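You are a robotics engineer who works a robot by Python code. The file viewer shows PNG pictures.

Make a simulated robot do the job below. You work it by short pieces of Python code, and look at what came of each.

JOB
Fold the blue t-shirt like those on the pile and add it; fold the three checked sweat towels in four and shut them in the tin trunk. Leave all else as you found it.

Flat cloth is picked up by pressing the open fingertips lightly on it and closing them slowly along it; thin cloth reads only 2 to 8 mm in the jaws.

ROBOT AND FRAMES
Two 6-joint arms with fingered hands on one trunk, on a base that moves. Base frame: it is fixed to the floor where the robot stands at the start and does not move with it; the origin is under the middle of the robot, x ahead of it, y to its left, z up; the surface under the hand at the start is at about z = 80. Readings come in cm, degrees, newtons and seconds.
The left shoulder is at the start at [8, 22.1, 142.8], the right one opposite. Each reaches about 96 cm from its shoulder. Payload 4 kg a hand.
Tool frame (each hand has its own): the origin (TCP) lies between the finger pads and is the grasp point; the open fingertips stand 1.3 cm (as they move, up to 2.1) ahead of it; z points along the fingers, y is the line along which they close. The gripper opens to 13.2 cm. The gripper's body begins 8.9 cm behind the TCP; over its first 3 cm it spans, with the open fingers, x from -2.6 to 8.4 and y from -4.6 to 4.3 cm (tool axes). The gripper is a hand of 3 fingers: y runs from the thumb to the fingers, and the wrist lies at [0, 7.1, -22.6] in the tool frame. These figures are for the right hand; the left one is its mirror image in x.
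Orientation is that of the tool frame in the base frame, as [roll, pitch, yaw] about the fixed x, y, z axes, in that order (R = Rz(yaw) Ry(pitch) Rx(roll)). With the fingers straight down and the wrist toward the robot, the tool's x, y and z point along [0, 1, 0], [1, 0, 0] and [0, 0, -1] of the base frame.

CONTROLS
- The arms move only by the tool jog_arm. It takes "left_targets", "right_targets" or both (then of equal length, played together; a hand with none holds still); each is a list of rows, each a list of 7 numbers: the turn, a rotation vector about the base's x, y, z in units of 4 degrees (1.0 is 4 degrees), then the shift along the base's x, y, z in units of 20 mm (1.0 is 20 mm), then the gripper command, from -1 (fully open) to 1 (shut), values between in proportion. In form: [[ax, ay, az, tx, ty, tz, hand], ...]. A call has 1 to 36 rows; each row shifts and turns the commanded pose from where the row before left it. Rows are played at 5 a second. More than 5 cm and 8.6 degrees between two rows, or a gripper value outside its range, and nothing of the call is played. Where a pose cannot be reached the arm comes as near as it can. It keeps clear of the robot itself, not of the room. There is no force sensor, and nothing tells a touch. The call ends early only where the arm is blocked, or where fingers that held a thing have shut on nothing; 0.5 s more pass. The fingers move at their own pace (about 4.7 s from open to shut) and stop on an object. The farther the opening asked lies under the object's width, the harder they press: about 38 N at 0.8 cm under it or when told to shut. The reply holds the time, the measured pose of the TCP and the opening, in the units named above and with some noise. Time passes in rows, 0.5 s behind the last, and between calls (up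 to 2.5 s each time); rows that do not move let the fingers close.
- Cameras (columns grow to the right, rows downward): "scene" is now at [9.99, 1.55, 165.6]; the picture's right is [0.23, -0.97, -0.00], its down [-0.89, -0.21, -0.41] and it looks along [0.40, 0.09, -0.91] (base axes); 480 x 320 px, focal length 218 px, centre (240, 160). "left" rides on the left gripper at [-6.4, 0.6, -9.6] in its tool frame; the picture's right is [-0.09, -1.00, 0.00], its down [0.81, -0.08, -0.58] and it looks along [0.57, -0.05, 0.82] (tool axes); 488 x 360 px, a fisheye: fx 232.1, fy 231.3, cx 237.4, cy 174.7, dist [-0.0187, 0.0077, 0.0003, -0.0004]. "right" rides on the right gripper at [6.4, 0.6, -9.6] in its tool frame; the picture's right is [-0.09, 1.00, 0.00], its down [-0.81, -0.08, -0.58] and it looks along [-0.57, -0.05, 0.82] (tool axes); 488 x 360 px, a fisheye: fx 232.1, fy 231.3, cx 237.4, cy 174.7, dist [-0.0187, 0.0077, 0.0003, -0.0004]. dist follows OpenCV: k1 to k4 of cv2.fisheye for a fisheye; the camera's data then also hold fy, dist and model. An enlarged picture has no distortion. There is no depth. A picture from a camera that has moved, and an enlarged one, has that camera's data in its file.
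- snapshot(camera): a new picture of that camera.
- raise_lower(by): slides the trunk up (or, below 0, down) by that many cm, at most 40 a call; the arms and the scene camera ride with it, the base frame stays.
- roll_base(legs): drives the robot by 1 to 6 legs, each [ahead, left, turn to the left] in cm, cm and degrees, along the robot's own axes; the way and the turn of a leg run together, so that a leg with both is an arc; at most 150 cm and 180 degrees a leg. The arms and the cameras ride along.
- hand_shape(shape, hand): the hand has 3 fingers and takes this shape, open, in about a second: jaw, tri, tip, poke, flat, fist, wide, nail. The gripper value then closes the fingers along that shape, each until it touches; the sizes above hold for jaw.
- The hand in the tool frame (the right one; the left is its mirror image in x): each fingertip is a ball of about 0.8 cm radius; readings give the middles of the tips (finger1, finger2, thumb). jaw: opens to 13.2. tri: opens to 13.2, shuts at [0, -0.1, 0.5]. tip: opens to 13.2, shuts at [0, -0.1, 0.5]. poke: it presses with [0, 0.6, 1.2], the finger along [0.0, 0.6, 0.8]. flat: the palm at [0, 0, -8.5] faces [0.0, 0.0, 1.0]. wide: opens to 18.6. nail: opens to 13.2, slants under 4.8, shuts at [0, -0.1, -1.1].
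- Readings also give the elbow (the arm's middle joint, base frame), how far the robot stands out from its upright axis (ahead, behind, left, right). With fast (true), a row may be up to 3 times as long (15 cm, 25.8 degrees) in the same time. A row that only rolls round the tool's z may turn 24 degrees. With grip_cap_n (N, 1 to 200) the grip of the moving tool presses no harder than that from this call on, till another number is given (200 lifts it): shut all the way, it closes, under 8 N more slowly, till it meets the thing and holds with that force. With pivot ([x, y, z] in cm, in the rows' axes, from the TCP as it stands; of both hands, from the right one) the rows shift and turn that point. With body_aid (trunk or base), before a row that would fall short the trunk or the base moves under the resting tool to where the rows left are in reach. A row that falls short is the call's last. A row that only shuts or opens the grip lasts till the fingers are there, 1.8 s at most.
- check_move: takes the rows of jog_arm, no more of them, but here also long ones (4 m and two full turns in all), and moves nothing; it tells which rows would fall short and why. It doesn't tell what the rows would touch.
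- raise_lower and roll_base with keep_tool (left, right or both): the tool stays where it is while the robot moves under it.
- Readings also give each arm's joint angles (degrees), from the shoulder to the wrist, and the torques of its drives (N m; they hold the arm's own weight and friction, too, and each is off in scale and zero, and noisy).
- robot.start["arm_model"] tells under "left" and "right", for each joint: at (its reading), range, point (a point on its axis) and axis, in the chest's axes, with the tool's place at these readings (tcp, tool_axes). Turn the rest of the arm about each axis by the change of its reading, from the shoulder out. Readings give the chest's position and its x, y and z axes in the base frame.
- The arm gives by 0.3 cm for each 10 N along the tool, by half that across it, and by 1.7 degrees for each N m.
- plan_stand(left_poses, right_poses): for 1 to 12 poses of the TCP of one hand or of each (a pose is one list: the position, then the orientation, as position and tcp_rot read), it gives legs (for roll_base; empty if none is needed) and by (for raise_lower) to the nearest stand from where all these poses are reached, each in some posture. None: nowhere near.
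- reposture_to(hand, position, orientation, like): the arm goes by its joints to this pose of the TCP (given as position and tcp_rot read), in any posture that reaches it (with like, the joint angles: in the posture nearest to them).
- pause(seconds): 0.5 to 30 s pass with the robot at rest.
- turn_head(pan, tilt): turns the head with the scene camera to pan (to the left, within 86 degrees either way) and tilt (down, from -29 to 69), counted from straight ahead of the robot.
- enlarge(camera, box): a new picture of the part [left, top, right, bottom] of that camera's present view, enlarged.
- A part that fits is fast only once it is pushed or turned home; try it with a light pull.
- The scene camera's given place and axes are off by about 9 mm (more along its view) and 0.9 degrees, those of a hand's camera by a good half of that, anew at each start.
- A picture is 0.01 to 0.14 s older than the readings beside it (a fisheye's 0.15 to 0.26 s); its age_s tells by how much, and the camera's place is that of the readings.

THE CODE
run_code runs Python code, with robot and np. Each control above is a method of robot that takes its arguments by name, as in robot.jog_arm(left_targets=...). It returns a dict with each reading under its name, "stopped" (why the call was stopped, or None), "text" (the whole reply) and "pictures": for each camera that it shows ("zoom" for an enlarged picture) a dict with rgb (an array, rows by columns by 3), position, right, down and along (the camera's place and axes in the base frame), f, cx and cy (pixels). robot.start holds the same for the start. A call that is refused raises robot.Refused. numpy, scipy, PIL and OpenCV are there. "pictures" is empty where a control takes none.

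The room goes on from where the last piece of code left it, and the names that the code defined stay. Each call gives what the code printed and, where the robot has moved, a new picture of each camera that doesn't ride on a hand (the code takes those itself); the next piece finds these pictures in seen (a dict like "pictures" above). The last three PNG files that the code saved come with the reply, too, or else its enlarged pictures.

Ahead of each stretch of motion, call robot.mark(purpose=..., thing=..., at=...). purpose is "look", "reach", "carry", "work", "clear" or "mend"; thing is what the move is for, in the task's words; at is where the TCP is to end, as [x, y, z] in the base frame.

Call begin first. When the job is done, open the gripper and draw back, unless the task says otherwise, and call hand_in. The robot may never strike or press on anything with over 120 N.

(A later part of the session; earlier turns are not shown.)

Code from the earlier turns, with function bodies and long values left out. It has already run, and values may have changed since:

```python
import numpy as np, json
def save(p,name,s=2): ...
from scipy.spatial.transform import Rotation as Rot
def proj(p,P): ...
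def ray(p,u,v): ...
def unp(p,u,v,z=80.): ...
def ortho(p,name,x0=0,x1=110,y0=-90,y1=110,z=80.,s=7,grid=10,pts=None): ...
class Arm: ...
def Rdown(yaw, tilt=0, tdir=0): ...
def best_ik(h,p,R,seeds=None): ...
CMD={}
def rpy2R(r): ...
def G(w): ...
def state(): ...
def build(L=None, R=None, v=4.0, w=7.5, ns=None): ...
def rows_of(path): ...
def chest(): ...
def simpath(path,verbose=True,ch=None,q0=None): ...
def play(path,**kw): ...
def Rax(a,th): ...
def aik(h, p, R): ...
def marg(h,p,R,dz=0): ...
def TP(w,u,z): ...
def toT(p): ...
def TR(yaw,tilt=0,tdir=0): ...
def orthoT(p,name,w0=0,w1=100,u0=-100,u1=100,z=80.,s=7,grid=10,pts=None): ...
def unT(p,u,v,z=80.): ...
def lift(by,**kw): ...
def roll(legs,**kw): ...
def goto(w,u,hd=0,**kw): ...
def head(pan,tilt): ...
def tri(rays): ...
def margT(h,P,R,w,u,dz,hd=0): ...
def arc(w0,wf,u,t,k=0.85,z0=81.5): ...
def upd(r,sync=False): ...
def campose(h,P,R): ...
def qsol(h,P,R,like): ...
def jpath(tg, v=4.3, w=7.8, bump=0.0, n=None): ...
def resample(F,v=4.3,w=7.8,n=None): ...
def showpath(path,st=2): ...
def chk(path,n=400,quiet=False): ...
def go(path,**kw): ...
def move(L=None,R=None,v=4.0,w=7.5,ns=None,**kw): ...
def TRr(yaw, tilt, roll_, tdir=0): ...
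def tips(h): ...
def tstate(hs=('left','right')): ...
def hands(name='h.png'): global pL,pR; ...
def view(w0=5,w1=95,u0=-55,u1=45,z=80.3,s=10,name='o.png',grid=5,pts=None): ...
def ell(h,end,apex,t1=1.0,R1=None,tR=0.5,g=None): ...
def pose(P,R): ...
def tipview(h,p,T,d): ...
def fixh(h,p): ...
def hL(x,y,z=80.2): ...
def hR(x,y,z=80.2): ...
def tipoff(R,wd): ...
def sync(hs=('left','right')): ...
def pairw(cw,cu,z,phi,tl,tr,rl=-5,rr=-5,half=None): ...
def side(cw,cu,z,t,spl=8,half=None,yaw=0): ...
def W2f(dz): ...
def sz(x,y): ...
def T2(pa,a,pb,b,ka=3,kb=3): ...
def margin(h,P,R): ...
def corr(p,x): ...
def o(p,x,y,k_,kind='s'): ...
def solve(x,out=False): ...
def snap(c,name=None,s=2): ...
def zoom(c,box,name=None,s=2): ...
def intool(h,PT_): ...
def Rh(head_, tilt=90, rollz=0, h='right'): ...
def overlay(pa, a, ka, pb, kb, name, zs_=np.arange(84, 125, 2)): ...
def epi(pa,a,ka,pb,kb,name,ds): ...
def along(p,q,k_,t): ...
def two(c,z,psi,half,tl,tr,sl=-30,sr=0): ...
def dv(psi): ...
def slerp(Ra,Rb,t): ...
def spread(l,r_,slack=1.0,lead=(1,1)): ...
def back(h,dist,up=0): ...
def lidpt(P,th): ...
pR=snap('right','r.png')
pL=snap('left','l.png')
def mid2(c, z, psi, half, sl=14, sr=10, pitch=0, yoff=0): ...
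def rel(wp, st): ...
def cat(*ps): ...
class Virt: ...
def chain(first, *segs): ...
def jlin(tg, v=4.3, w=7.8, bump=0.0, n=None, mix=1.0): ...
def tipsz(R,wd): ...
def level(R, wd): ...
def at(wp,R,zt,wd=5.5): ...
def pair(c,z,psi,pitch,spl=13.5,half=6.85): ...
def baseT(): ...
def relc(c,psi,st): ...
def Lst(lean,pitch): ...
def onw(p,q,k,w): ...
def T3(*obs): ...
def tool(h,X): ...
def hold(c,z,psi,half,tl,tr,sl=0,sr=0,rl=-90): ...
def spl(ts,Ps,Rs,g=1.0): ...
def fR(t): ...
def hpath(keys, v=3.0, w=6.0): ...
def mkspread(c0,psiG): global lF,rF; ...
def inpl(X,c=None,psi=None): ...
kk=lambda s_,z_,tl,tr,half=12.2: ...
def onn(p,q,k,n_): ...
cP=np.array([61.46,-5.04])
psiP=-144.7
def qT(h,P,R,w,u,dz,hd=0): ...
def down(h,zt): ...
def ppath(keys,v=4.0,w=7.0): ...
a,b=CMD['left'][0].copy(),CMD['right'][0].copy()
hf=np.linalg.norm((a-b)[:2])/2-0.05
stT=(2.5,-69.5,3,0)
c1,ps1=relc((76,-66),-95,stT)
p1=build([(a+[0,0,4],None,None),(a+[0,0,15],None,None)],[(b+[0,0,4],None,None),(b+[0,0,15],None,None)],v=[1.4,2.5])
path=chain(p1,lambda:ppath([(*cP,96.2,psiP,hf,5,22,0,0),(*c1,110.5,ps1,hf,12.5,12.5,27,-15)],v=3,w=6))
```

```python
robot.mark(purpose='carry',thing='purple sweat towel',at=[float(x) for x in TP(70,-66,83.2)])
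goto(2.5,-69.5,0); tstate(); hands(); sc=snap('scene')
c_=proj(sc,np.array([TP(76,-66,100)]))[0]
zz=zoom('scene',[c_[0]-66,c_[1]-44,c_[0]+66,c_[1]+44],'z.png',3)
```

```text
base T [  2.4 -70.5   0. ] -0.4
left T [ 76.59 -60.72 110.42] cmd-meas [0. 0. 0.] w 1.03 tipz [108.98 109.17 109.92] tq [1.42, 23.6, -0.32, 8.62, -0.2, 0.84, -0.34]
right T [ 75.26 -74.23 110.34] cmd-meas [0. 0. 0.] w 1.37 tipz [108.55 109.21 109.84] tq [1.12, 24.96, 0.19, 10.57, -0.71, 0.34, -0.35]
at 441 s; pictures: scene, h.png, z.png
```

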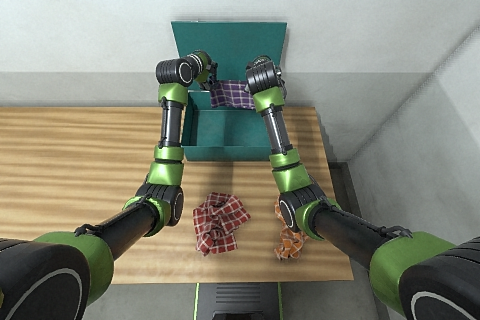

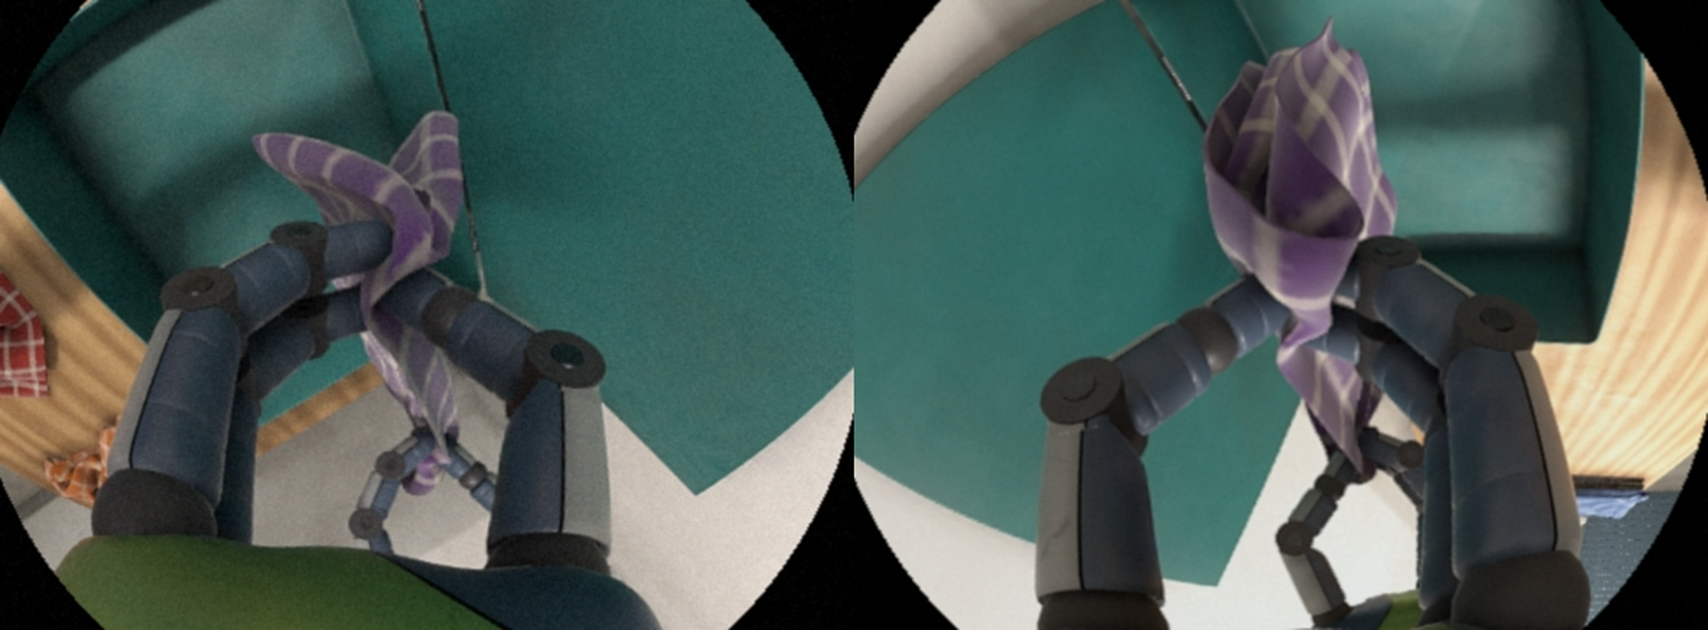

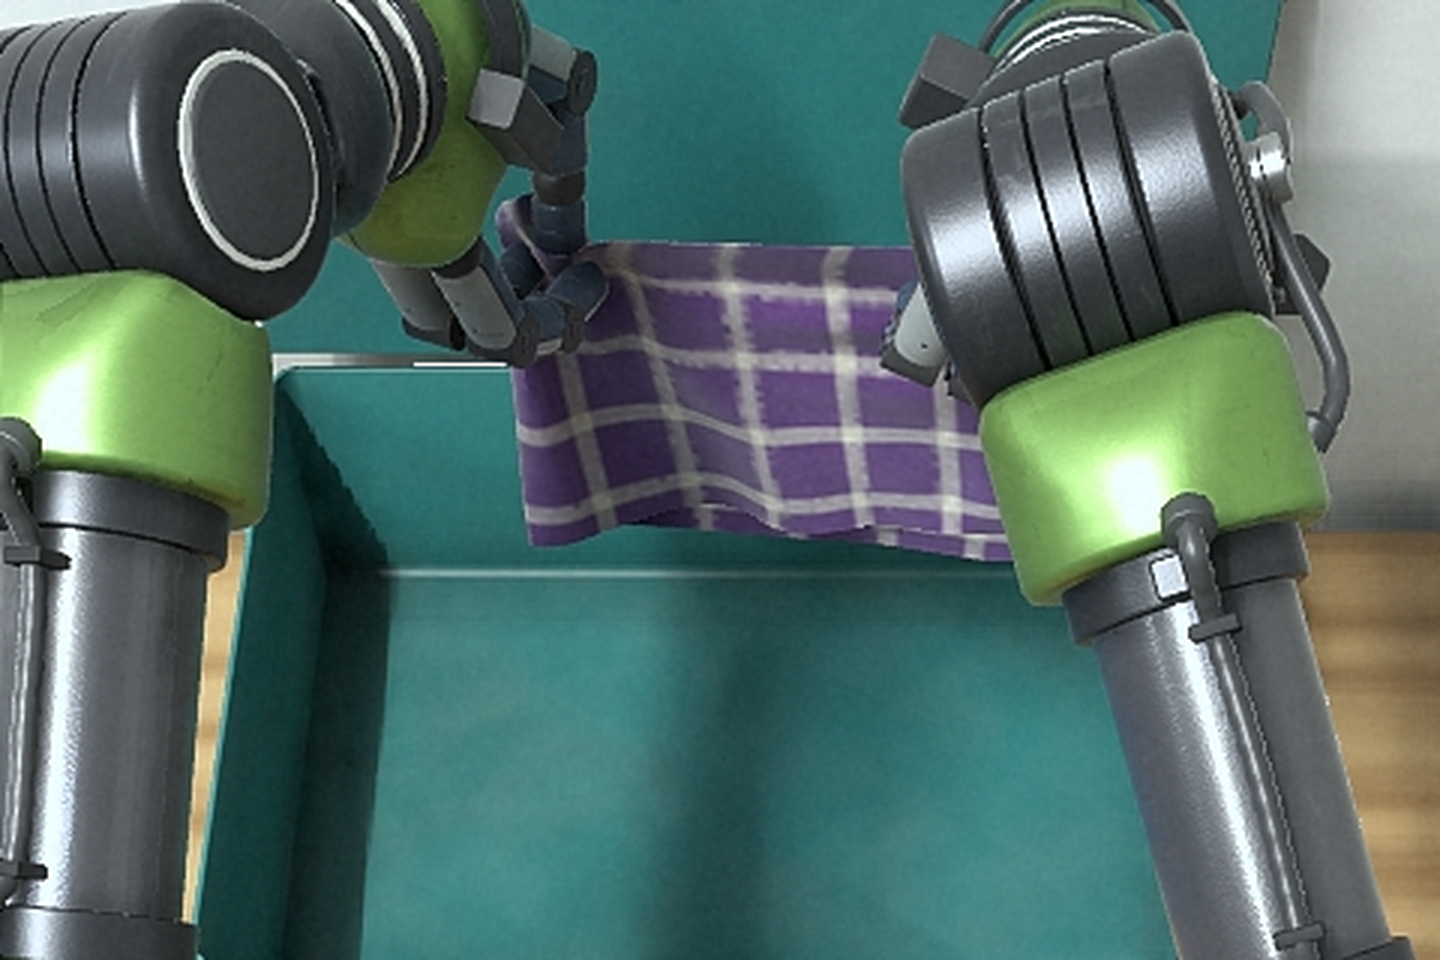

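```python
print('rim',unT(zz,277/3,370/3,93.3).round(1),'floor',unT(zz,380/3,573/3,80.4).round(1))
print('near corner',T3((zz,(533,545),3),(pL,(254,138),1.75)))
print([along(pL,(445,115),1.75,t) for t in (20,22)],[along(pR,(1330-854,18),1.75,t) for t in (20,22)])
hf=np.linalg.norm(CMD['left'][0]-CMD['right'][0])/2; print(hf)
k0=(75.9,-67.5,110.4,-95.6,hf,12.5,12.5,27,-15)
keysL=[k0,(81.5,-66.3,102,-93,hf,11.5,11.5,29,-14),(84.5,-66.1,94.8,-91,hf,11.5,11.5,30,-13),(80.8,-66.1,93,-91,hf,11.5,11.5,30,-13),(76.6,-66.1,89.3,-91,hf,11.5,11.5,27,-13),(73.4,-66.1,85.9,-91,hf,11.5,11.5,22,-13),(71.3,-66.1,84.2,-91,hf,11.5,11.5,16,-13),(69.6,-66.1,83.2,-91,hf,11.5,11.5,12,-13)]
path=ppath(keysL,v=[3,2.6,1.4,1.5,1.5,1.3,1.1]); simpath(path); chk(path)
for j,h in enumerate(('left','right')):
    P,R_,_=path[h][-1]; sg=-1 if h=='left' else 1
    print(h,'cam edge',toT(P+R_@[sg*8.4,.6,-9.6]).round(1),'body',toT(P+R_@[0,5.5,-12.5]).round(1))
```

```text
rim [ 88.3 -46.4  93.3] floor [ 88.4 -48.7  80.4]
near corner (array([ 75.2, -58.5,  97.5]), [0.08, 0.08])
[array([ 83.6, -59.8, 103.5]), array([ 84.4, -60.6, 101.9])] [array([ 75.2, -78.9,  98.1]), array([ 75.8, -78.6,  96.2])]
6.789810380268363
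left rows 24 maxerr 0.01 bad [] qmin [ -5.  18.   0.  52.  25. -49. 136.] qmax [ -4.  34.   0.  89.  45. -19. 159.] end [ -5.  18.   0.  65.  26. -31. 158.] step 7
right rows 24 maxerr 0.01 bad [] qmin [ -20.   22.    0.   46.  -46.  -54. -135.] qmax [ -17.   38.    0.   88.  -26.  -22. -112.] end [ -20.   22.    0.   60.  -27.  -35. -128.] step 8
every row is in reach
left cam edge [ 69.6 -49.2  91.1] body [ 62.  -55.5  93.8]
right cam edge [ 65.3 -82.6  90.3] body [ 61.6 -74.   94.3]
at 441 s; pictures: scene
```

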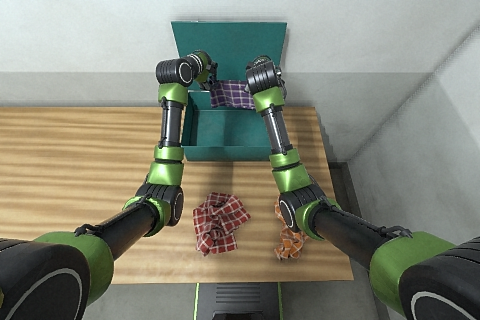

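```python
if go(path):
    tstate(); hands(); zz=view(50,95,-95,-40,z=81,s=14)
```

```text
left T [ 69.63 -59.02  83.22] cmd-meas [ 0.09 -0.29 -0.02] w 0.99 tipz [81.83 82.21 82.63] tq [0.83, 20.92, -0.5, 7.37, -0.08, 0.59, -0.02]
right T [ 69.4  -72.6   83.21] cmd-meas [ 0.08 -0.29 -0.01] w 0.91 tipz [81.64 82.12 82.46] tq [0.72, 23.2, 0.22, 9.54, -0.31, -0.04, -0.43]
at 446 s; pictures: scene, h.png, o.png
```

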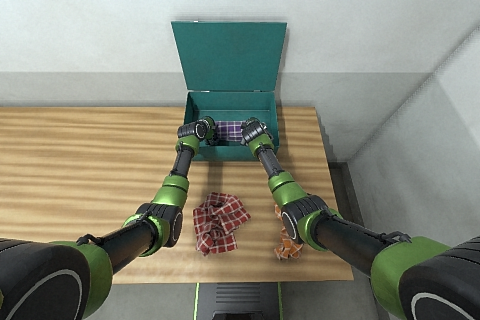

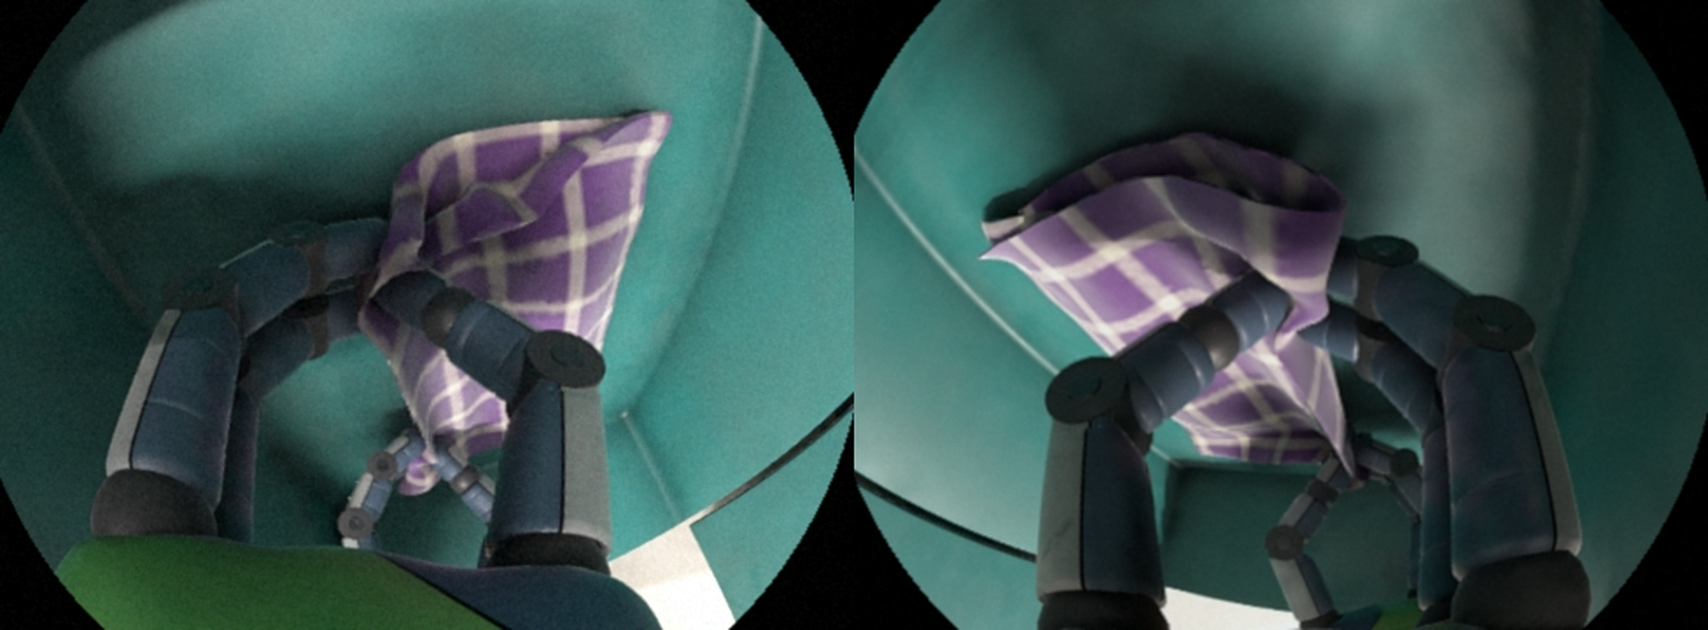

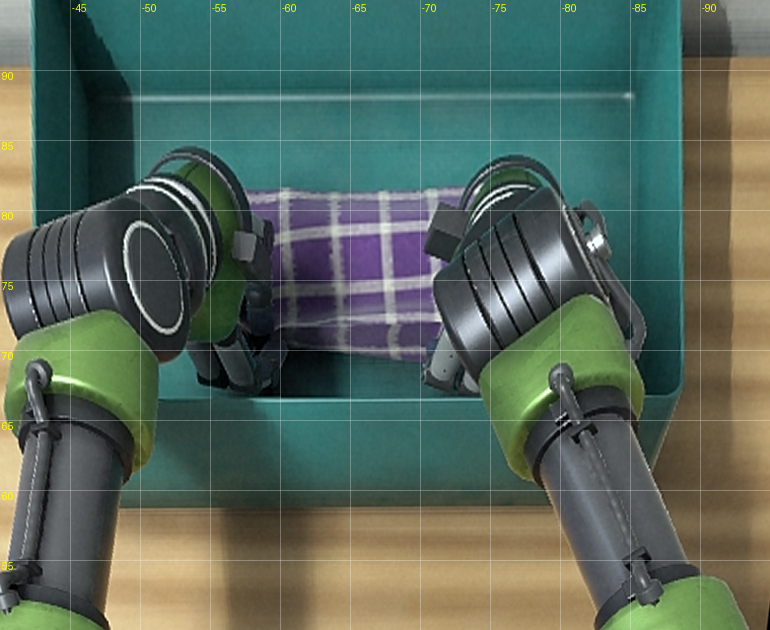

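```python
robot.mark(purpose='clear',thing='purple sweat towel',at=[float(x) for x in TP(69,-66,97)])
a,b=CMD['left'][0].copy(),CMD['right'][0].copy()
o1=TP(-0.8,0,0.2); o2=TP(-1.0,0,3.5); o3=TP(-0.5,0,13)
move([(a+o1,None,G(3.6)),(a+o2,None,None),(a+o3,None,None)],[(b+o1,None,G(3.6)),(b+o2,None,None),(b+o3,None,None)],v=[1,1.5,3.3],ns=[6,0,0])
tstate(); hands(); zz=view(50,95,-95,-40,z=81,s=14); z1=zoom('right',[130,20,330,220],'z.png',2)
```

```text
left T [ 69.14 -59.17  96.21] cmd-meas [ 0.08 -0.14 -0.01] w 3.46 tipz [94.15 94.48 95.69] tq [-0.86, 20.58, -1.14, 7.83, 0.19, 0.64, 0.05]
right T [ 68.95 -72.64  96.25] cmd-meas [ 0.03 -0.25 -0.05] w 3.57 tipz [94.25 94.71 95.53] tq [-0.57, 22.98, -0.5, 10.29, -0.11, 0.28, -0.32]
at 450 s; pictures: scene, h.png, o.png, z.png
```

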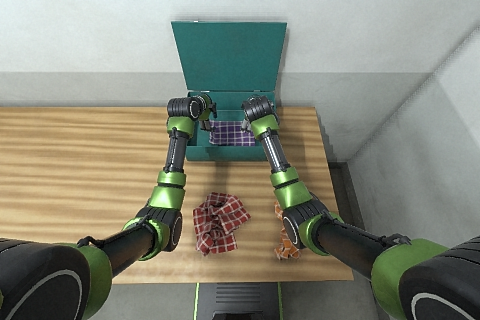

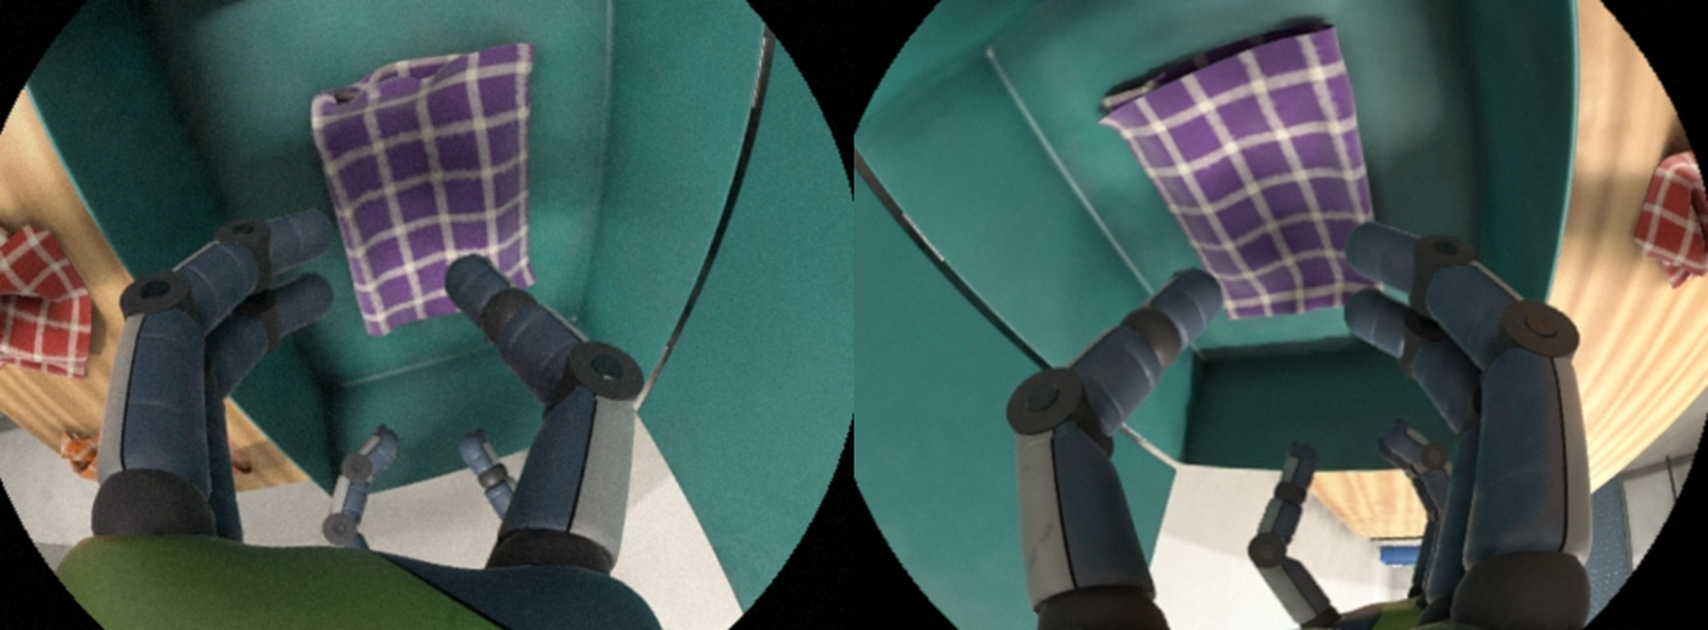

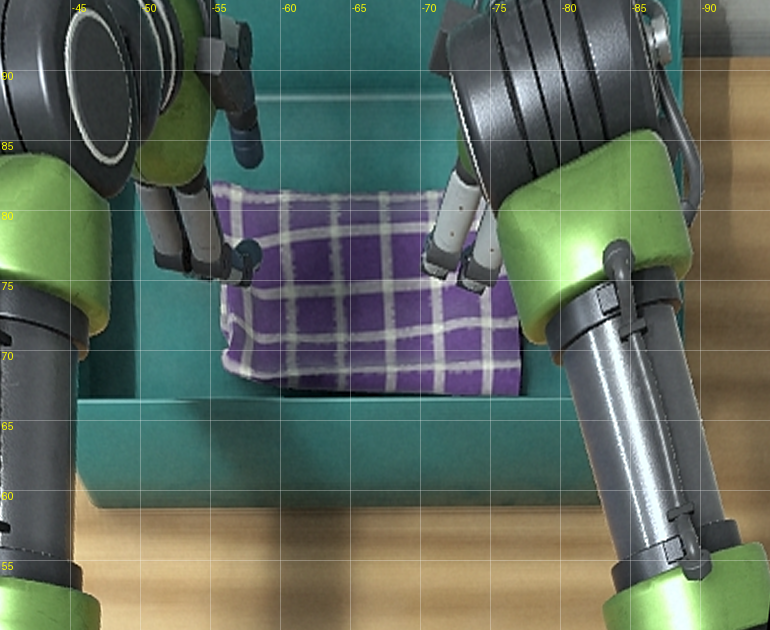

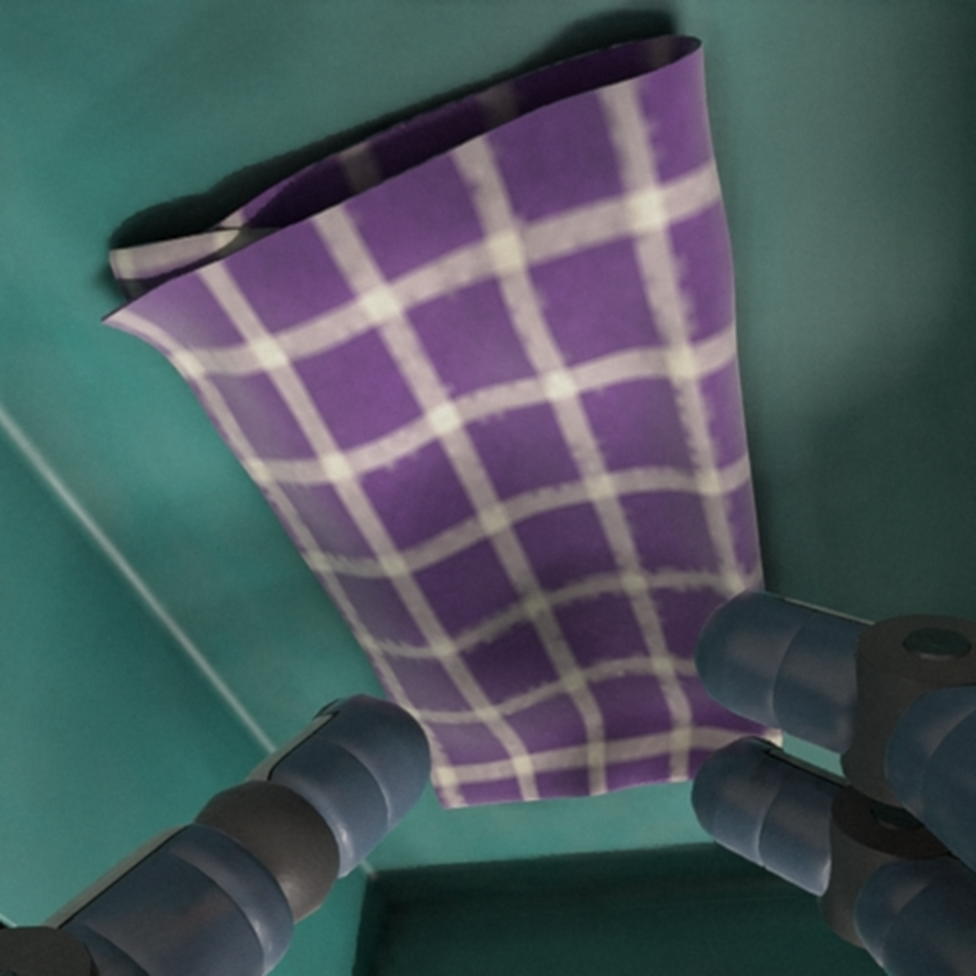

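```python
vRed1=view(14,50,-80,-46,z=81,s=26,grid=2)
sc=snap('scene'); c_=proj(sc,np.array([TP(32,-63,82)]))[0]
zRed1=zoom('scene',[c_[0]-54,c_[1]-36,c_[0]+54,c_[1]+36],'z.png',3)
print(toT(sc['position']))
```

```text
[ 13.40274602 -69.25502943 167.78500291]
at 450 s; pictures: o.png, z.png
```

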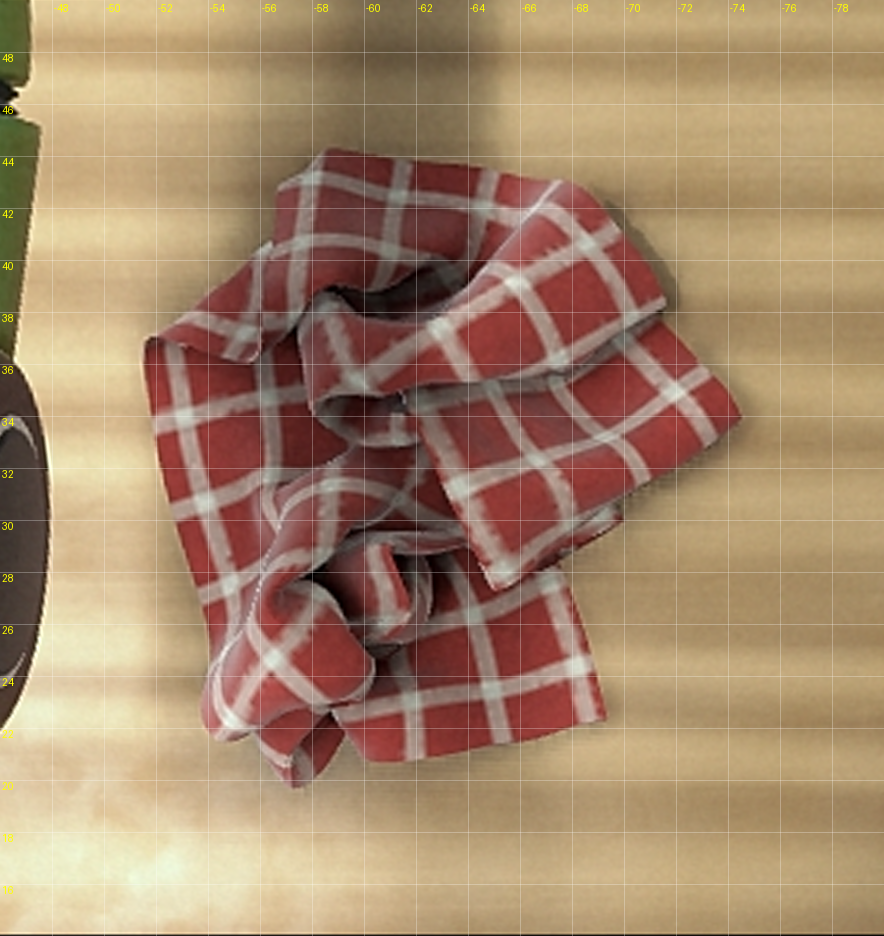

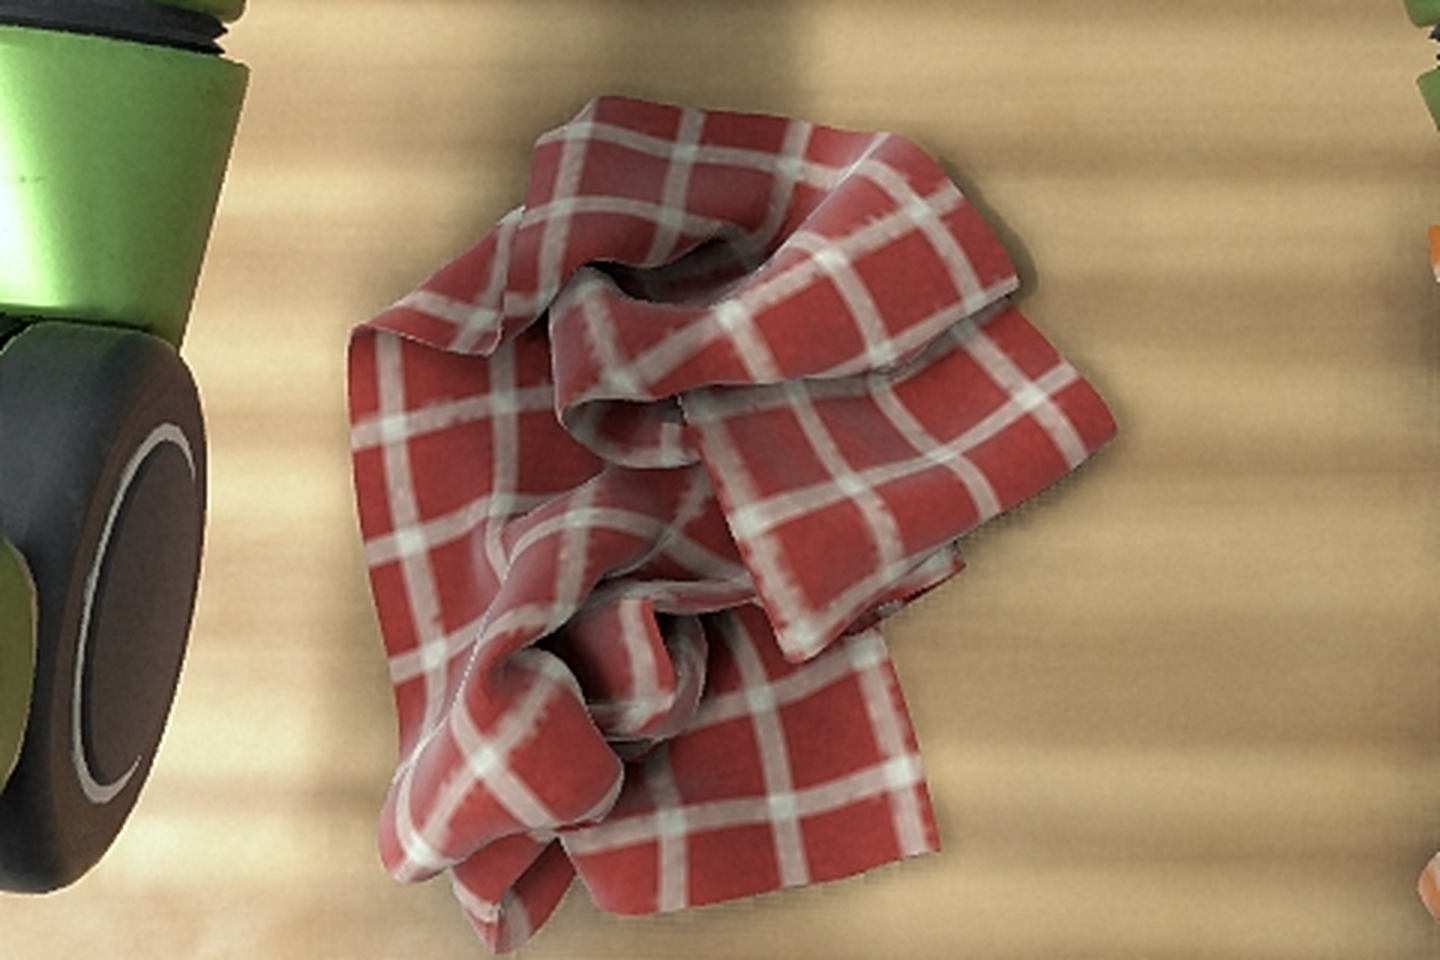

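```python
A_=np.array([22.3,-69.3]); dg=58
op=3.4
cA=A_+dv(dg)*(0.4+op/2+0.9)
for t_,td in [(0,0),(8,dg-90),(15,dg-90),(8,dg+90)]:
    R_=level(TR(dg,t_,td),2.5); print(t_,td,margin('left',TP(*cA,81.4),R_),margin('left',TP(*cA,90),R_),tipsz(R_,op).round(2))
RA=level(TR(dg,0,0),2.5)
tg={'left':(TP(*cA,88),RA,G(op)),'right':(TP(50,-86,112),Rh(20,85),G(3))}
def jvia(tg,bump,v=4.3,w=7.8,mix=1.0): return jlin(tg,v=v,w=w,bump=bump,mix=mix)
path=jlin(tg,bump={'left':7,'right':4})
showpath(path)
pp=chain(path,lambda:build([(TP(*cA,81.4),None,None)],[None]))
simpath(pp); chk(pp)
for x,y in list(zip(path['left'],path['right']))[::3]:
    print(toT(x[0]).round(),toT(x[1][:,2]).round(2),'wr',toT(x[0]+x[1]@[0,7.1,-22.6]).round(),'|',toT(y[0]).round(),toT(y[1][:,2]).round(2),'wr',toT(y[0]+y[1]@[0,7.1,-22.6]).round())
```

```text
0 0 32 21 [-1.25 -1.25 -1.27]
8 -32 33 18 [-1.31 -0.98 -1.37]
15 -32 32 17 [-1.36 -0.74 -1.44]
8 148 25 14 [-0.98 -1.31 -1.37]
left [[65, -60, 97], [61, -61, 99], [56, -61, 99], [52, -62, 100], [48, -63, 99], [43, -64, 98], [38, -64, 97], [34, -65, 94], [29, -66, 91], [24, -67, 88]]
right [[67, -74, 99], [65, -75, 101], [64, -77, 104], [62, -78, 106], [60, -79, 108], [58, -80, 109], [56, -82, 110], [54, -83, 111], [52, -85, 112], [50, -86, 112]]
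left rows 22 maxerr 0.00 bad [] qmin [-37. -26.   0.  93.  18. -96.  92.] qmax [ -6.  14.   0. 126.  39. -57. 167.] end [-37. -25.   0. 111.  39. -83.  92.] step 6
right rows 22 maxerr 104.85 bad [11, 12, 13, 14, 15, 16, 17, 18, 19, 20, 21] qmin [ -30.  -66.    0.   61. -164. -100. -138.] qmax [ 94.  15.   0. 112. -24. -21. -15.] end [  93.  -66.    0.   66. -164.  -94. -135.] step 87
right hand would fall short: row 13, 14, 15, 16, 17, 18, 19, 20 (row 13: joint 4 at its end (1 is at the shoulder); short by 1.3 cm and 8.0 degrees; the last pose is in reach with the trunk moved by -5.0 cm; with body_aid the robot looks for a place from which the rows are in reach)
[ 67. -60.  97.] [ 0.17 -0.18 -0.97] wr [ 57. -53. 117.] | [ 68. -74.  98.] [ 0.32  0.15 -0.93] wr [ 54. -75. 117.]
[ 61. -61.  99.] [ 0.08 -0.12 -0.99] wr [ 53. -54. 120.] | [ 65. -75. 101.] [ 0.62 -0.01 -0.78] wr [ 46. -74. 115.]
[ 54. -62. 100.] [ 0.03 -0.06 -1.  ] wr [ 49. -55. 122.] | [ 63. -77. 105.] [ 0.83 -0.13 -0.54] wr [ 40. -75. 111.]
[ 48. -63.  99.] [-0.  0. -1.] wr [ 44. -57. 122.] | [ 60. -79. 108.] [ 0.94 -0.17 -0.28] wr [ 36. -78. 108.]
[ 41. -64.  97.] [-0.    0.04 -1.  ] wr [ 40. -58. 120.] | [ 57. -81. 110.] [ 0.99 -0.1  -0.07] wr [ 34. -84. 106.]
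[ 34. -65.  94.] [ 0.    0.05 -1.  ] wr [ 35. -59. 117.] | [ 54. -83. 111.] [1.   0.07 0.03] wr [ 32. -91. 107.]
[ 26. -66.  90.] [ 0.01  0.03 -1.  ] wr [ 29. -61. 112.] | [ 51. -85. 112.] [ 0.96  0.27 -0.03] wr [ 31. -98. 112.]
at 450 s; pictures: scene
```

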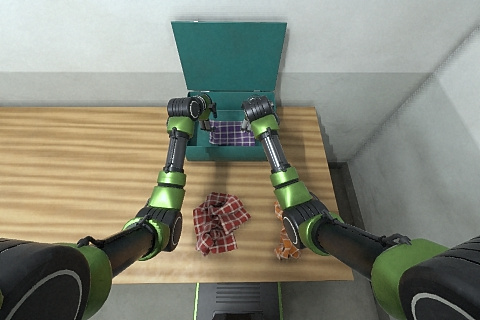

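```python
def qsol(h,P,R,like):
    c,Rc=chest(); s=[q for q,m in aik(h,Rc.T@(P-c),Rc.T@R) if m>-8 and q[5]<0]
    if not s: raise RuntimeError('no ik '+h)
    return min(s,key=lambda q:np.abs(q-like).sum())
tg={'left':(TP(*cA,88),RA,G(op)),'right':(TP(52,-84,101),Rh(30,72),G(3))}
path=jlin(tg,bump={'left':7,'right':4})
showpath(path)
pp=chain(path,lambda:build([(TP(*cA,81.4),None,None)],[None]))
simpath(pp); chk(pp)
for x,y in list(zip(path['left'],path['right']))[::3]:
    print(toT(x[0]).round(),toT(x[1][:,2]).round(2),'wr',toT(x[0]+x[1]@[0,7.1,-22.6]).round(),'|',toT(y[0]).round(),toT(y[1][:,2]).round(2),'wr',toT(y[0]+y[1]@[0,7.1,-22.6]).round(),'cam',toT(y[0]+y[1]@[8.4,.6,-9.6]).round())
```

```text
left [[68, -60, 97], [65, -60, 98], [62, -61, 98], [59, -61, 99], [56, -61, 99], [53, -62, 100], [50, -62, 100], [47, -63, 99], [44, -63, 98], [41, -64, 97], [37, -65, 96], [34, -65, 94], [31, -66, 93], [27, -66, 90], [24, -67, 88]]
right [[68, -73, 97], [67, -74, 98], [66, -75, 99], [65, -75, 100], [64, -76, 101], [63, -77, 102], [62, -78, 102], [61, -78, 103], [59, -79, 103], [58, -80, 103], [57, -81, 103], [56, -81, 103], [55, -82, 102], [53, -83, 102], [52, -84, 101]]
left rows 31 maxerr 0.00 bad [] qmin [-37. -26.   0.  92.  17. -96.  92.] qmax [ -6.  15.   0. 126.  39. -56. 168.] end [-37. -25.   0. 111.  39. -83.  92.] step 6
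right rows 31 maxerr 0.00 bad [] qmin [ -17.  -15.    0.   87.  -14.  -91. -136.] qmax [ 18.  19.   0. 111.  76. -59.  17.] end [ 18. -15.   0. 110.  76. -91.  17.] step 6
every row is in reach
[ 68. -60.  97.] [ 0.18 -0.19 -0.97] wr [ 57. -53. 117.] | [ 68. -73.  97.] [ 0.19  0.29 -0.94] wr [ 58. -77. 117.] cam [ 64. -83. 103.]
[ 63. -60.  98.] [ 0.11 -0.15 -0.98] wr [ 55. -54. 119.] | [ 67. -74.  98.] [ 0.16  0.53 -0.83] wr [ 57. -83. 118.] cam [ 60. -85. 102.]
[ 59. -61.  99.] [ 0.06 -0.1  -0.99] wr [ 52. -54. 121.] | [ 65. -75. 100.] [ 0.21  0.72 -0.66] wr [ 56. -87. 118.] cam [ 57. -85. 101.]
[ 54. -62. 100.] [ 0.03 -0.06 -1.  ] wr [ 49. -55. 122.] | [ 63. -77. 101.] [ 0.3   0.83 -0.48] wr [ 53. -91. 117.] cam [ 53. -84. 102.]
[ 50. -62. 100.] [ 0.01 -0.02 -1.  ] wr [ 46. -56. 122.] | [ 62. -78. 102.] [ 0.43  0.85 -0.3 ] wr [ 51. -94. 115.] cam [ 50. -83. 103.]
[ 45. -63.  99.] [-0.    0.02 -1.  ] wr [ 43. -57. 122.] | [ 60. -79. 103.] [ 0.58  0.8  -0.18] wr [ 47. -96. 114.] cam [ 48. -81. 105.]
[ 41. -64.  97.] [-0.    0.04 -1.  ] wr [ 40. -58. 120.] | [ 58. -80. 103.] [ 0.71  0.7  -0.12] wr [ 44. -97. 112.] cam [ 46. -81. 107.]
[ 36. -65.  95.] [ 0.    0.05 -1.  ] wr [ 36. -59. 118.] | [ 56. -81. 103.] [ 0.8   0.59 -0.12] wr [ 42. -97. 111.] cam [ 46. -81. 109.]
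[ 31. -66.  93.] [ 0.01  0.05 -1.  ] wr [ 32. -60. 115.] | [ 55. -82. 102.] [ 0.85  0.5  -0.19] wr [ 39. -99. 110.] cam [ 46. -83. 111.]
[ 26. -66.  89.] [ 0.01  0.03 -1.  ] wr [ 29. -61. 112.] | [ 53. -84. 101.] [ 0.84  0.47 -0.28] wr [  37. -100.  109.] cam [ 46. -86. 112.]
at 450 s; pictures: scene
```

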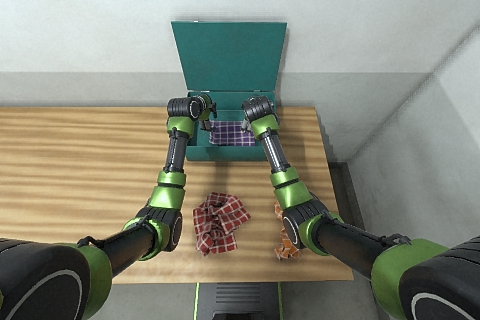

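```python
robot.mark(purpose='reach',thing='red sweat towel',at=[float(x) for x in TP(*cA,81.3)])
if go(path):
    tstate(); hands(); zL=zoom('left',[110,20,370,280],'z.png',2); orthoT(zL,'o.png',16,36,-76,-54,80.2,40,1)
```

```text
left T [ 23.84 -66.66  88.09] cmd-meas [ 0.05 -0.09 -0.09] w 3.31 tipz [86.78 86.9  86.85] tq [0.56, 0.04, -0.28, 7.79, 0.83, 0.07, 0.06]
right T [ 51.92 -83.81 101.08] cmd-meas [ 0.08 -0.19 -0.08] w 3.0 tipz [101.25  98.93 100.15] tq [-0.39, 6.38, 0.14, 9.13, 1.17, -0.04, -0.42]
at 456 s; pictures: scene, h.png, z.png, o.png
```

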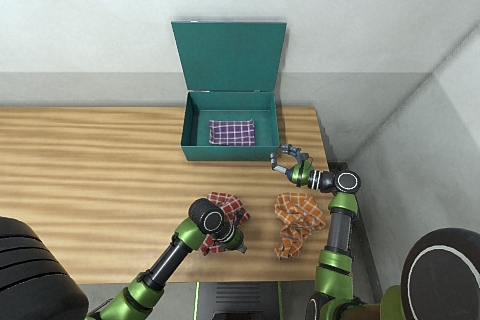

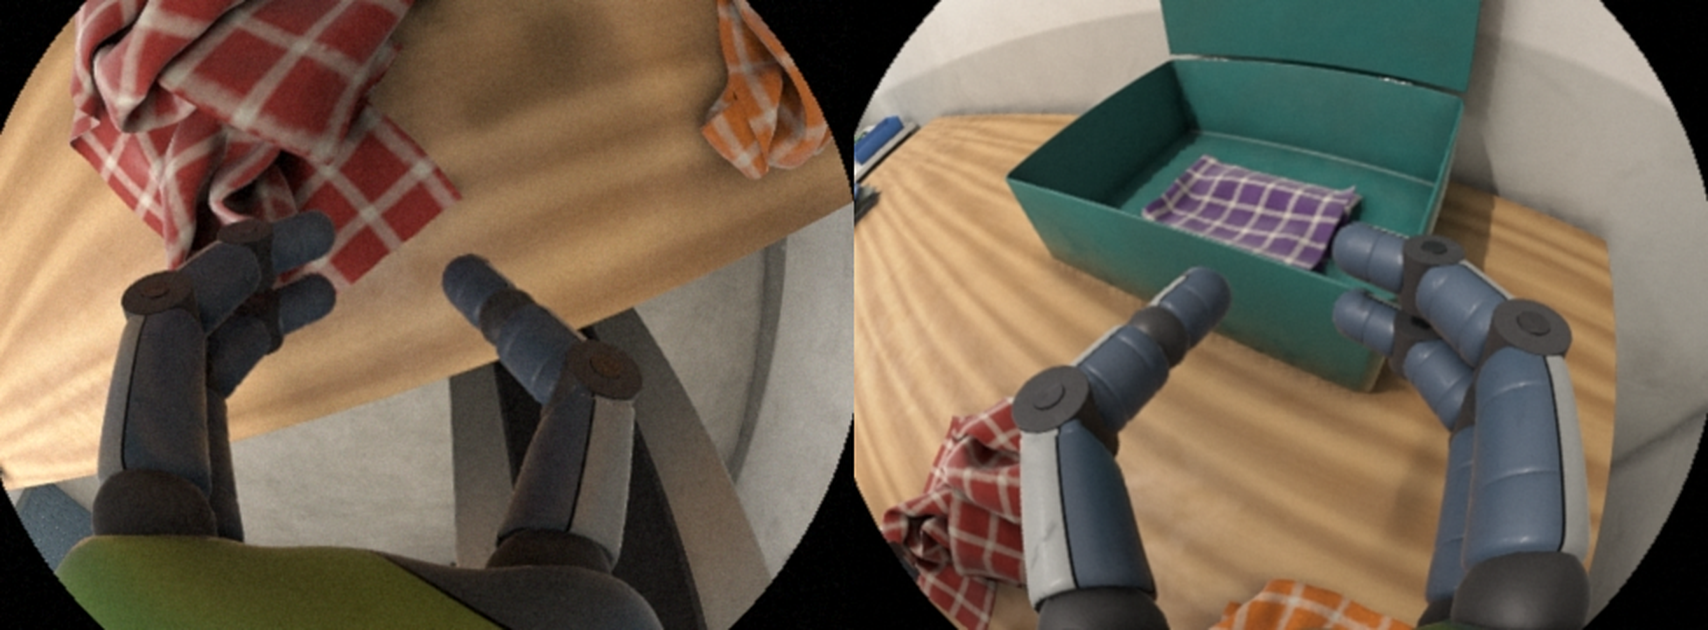

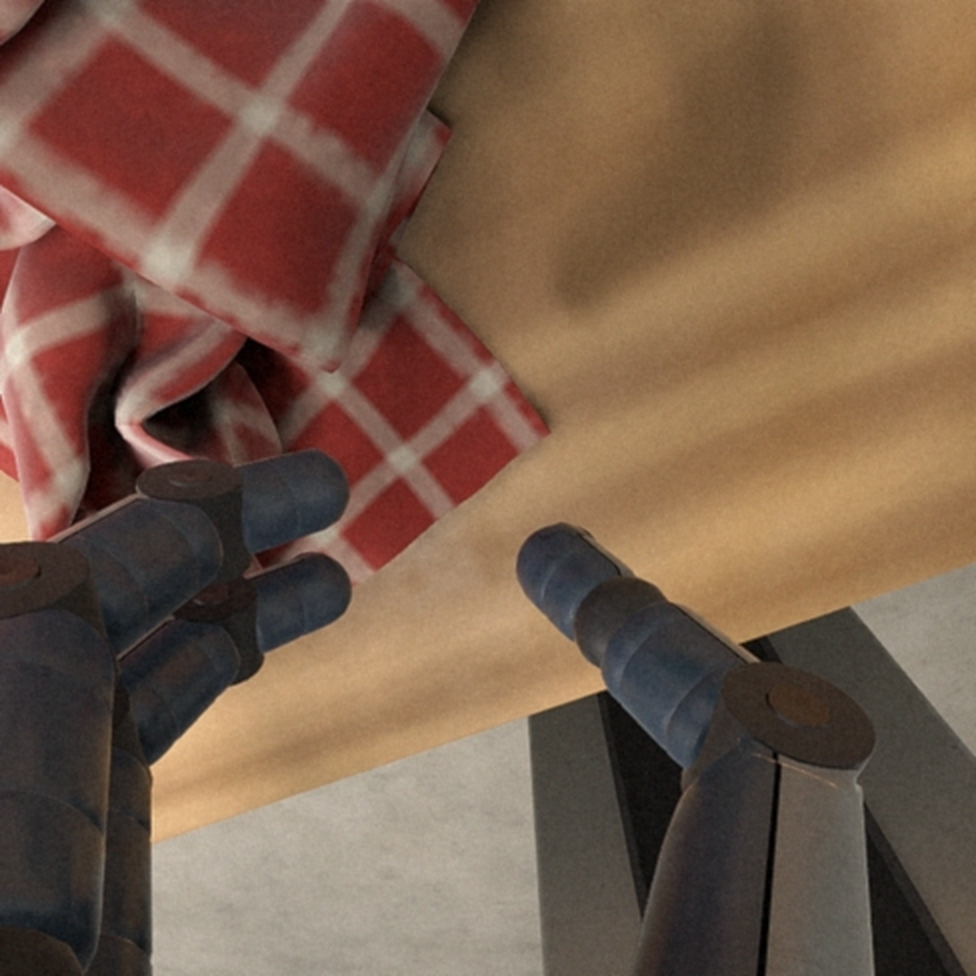

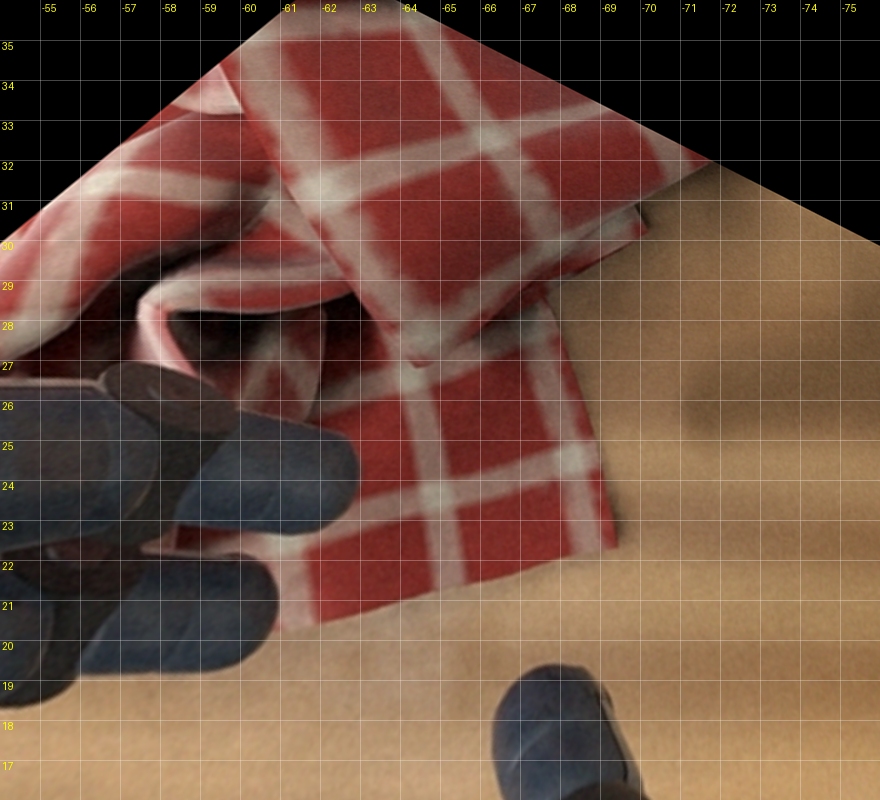

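```python
dxy=TP(0.05,-0.12,0)
move([(down('left',81.0)+dxy,None,None),(down('left',79.75)+dxy,None,None)],None,v=[2.4,0.7])
tstate(('left',)); zL=zoom('left',[140,60,340,260],'z.png',2)
```

```text
left T [ 23.86 -66.89  81.45] cmd-meas [ 0.08  0.02 -0.48] w 3.46 tipz [80.12 80.23 80.34] tq [-0.38, -0.54, -0.66, 3.86, -0.67, 0.4, -0.15]
at 458 s; pictures: scene, z.png
```

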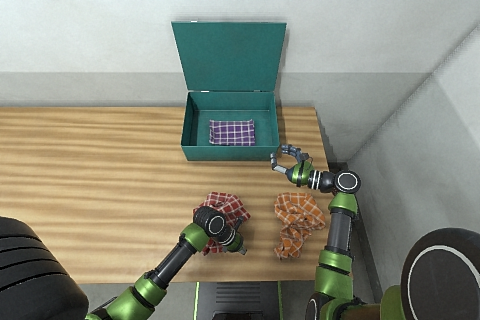

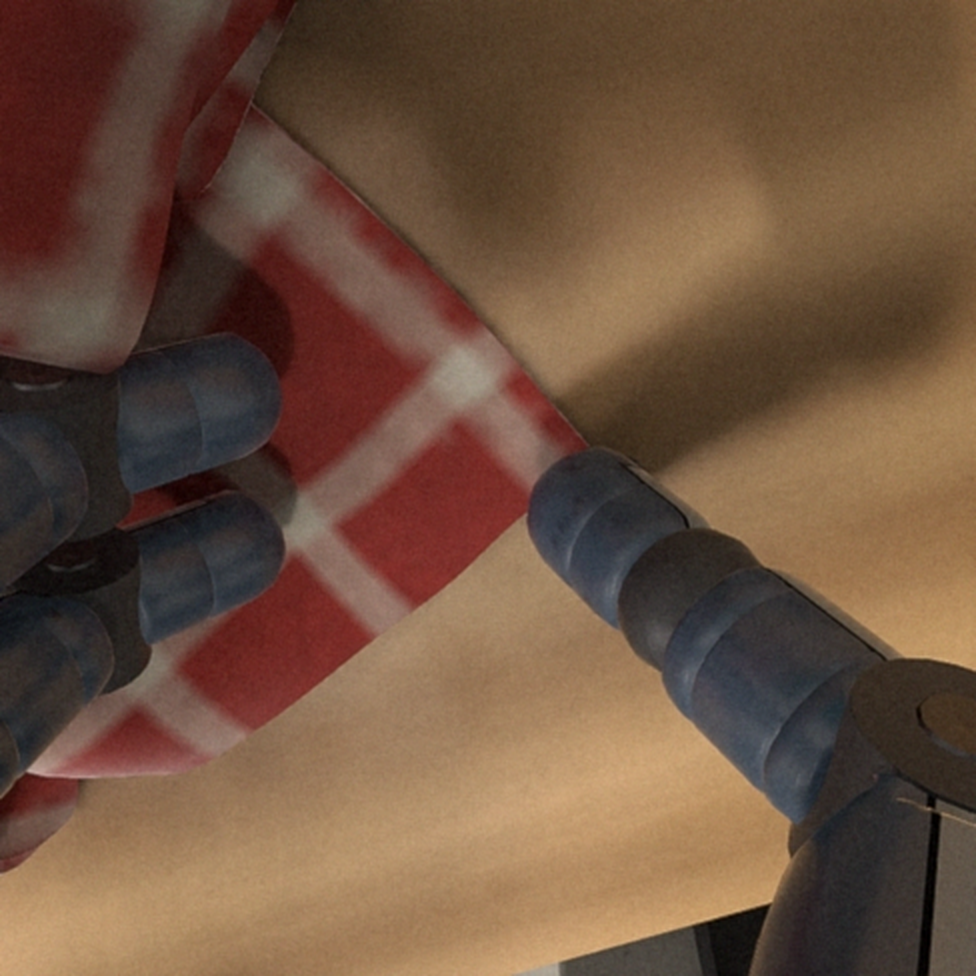

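```python
move([(None,None,1.0),None],None,ns=[9,2])
tstate(('left',)); zL=zoom('left',[140,60,340,260],'z.png',2)
```

```text
left T [ 23.92 -66.8   81.15] cmd-meas [ 0.02 -0.08 -0.18] w 0.76 tipz [80.17 80.16 80.33] tq [-0.22, -0.02, -0.63, 6.92, 0.79, -0.01, -0.06]
at 462 s; pictures: scene, z.png
```

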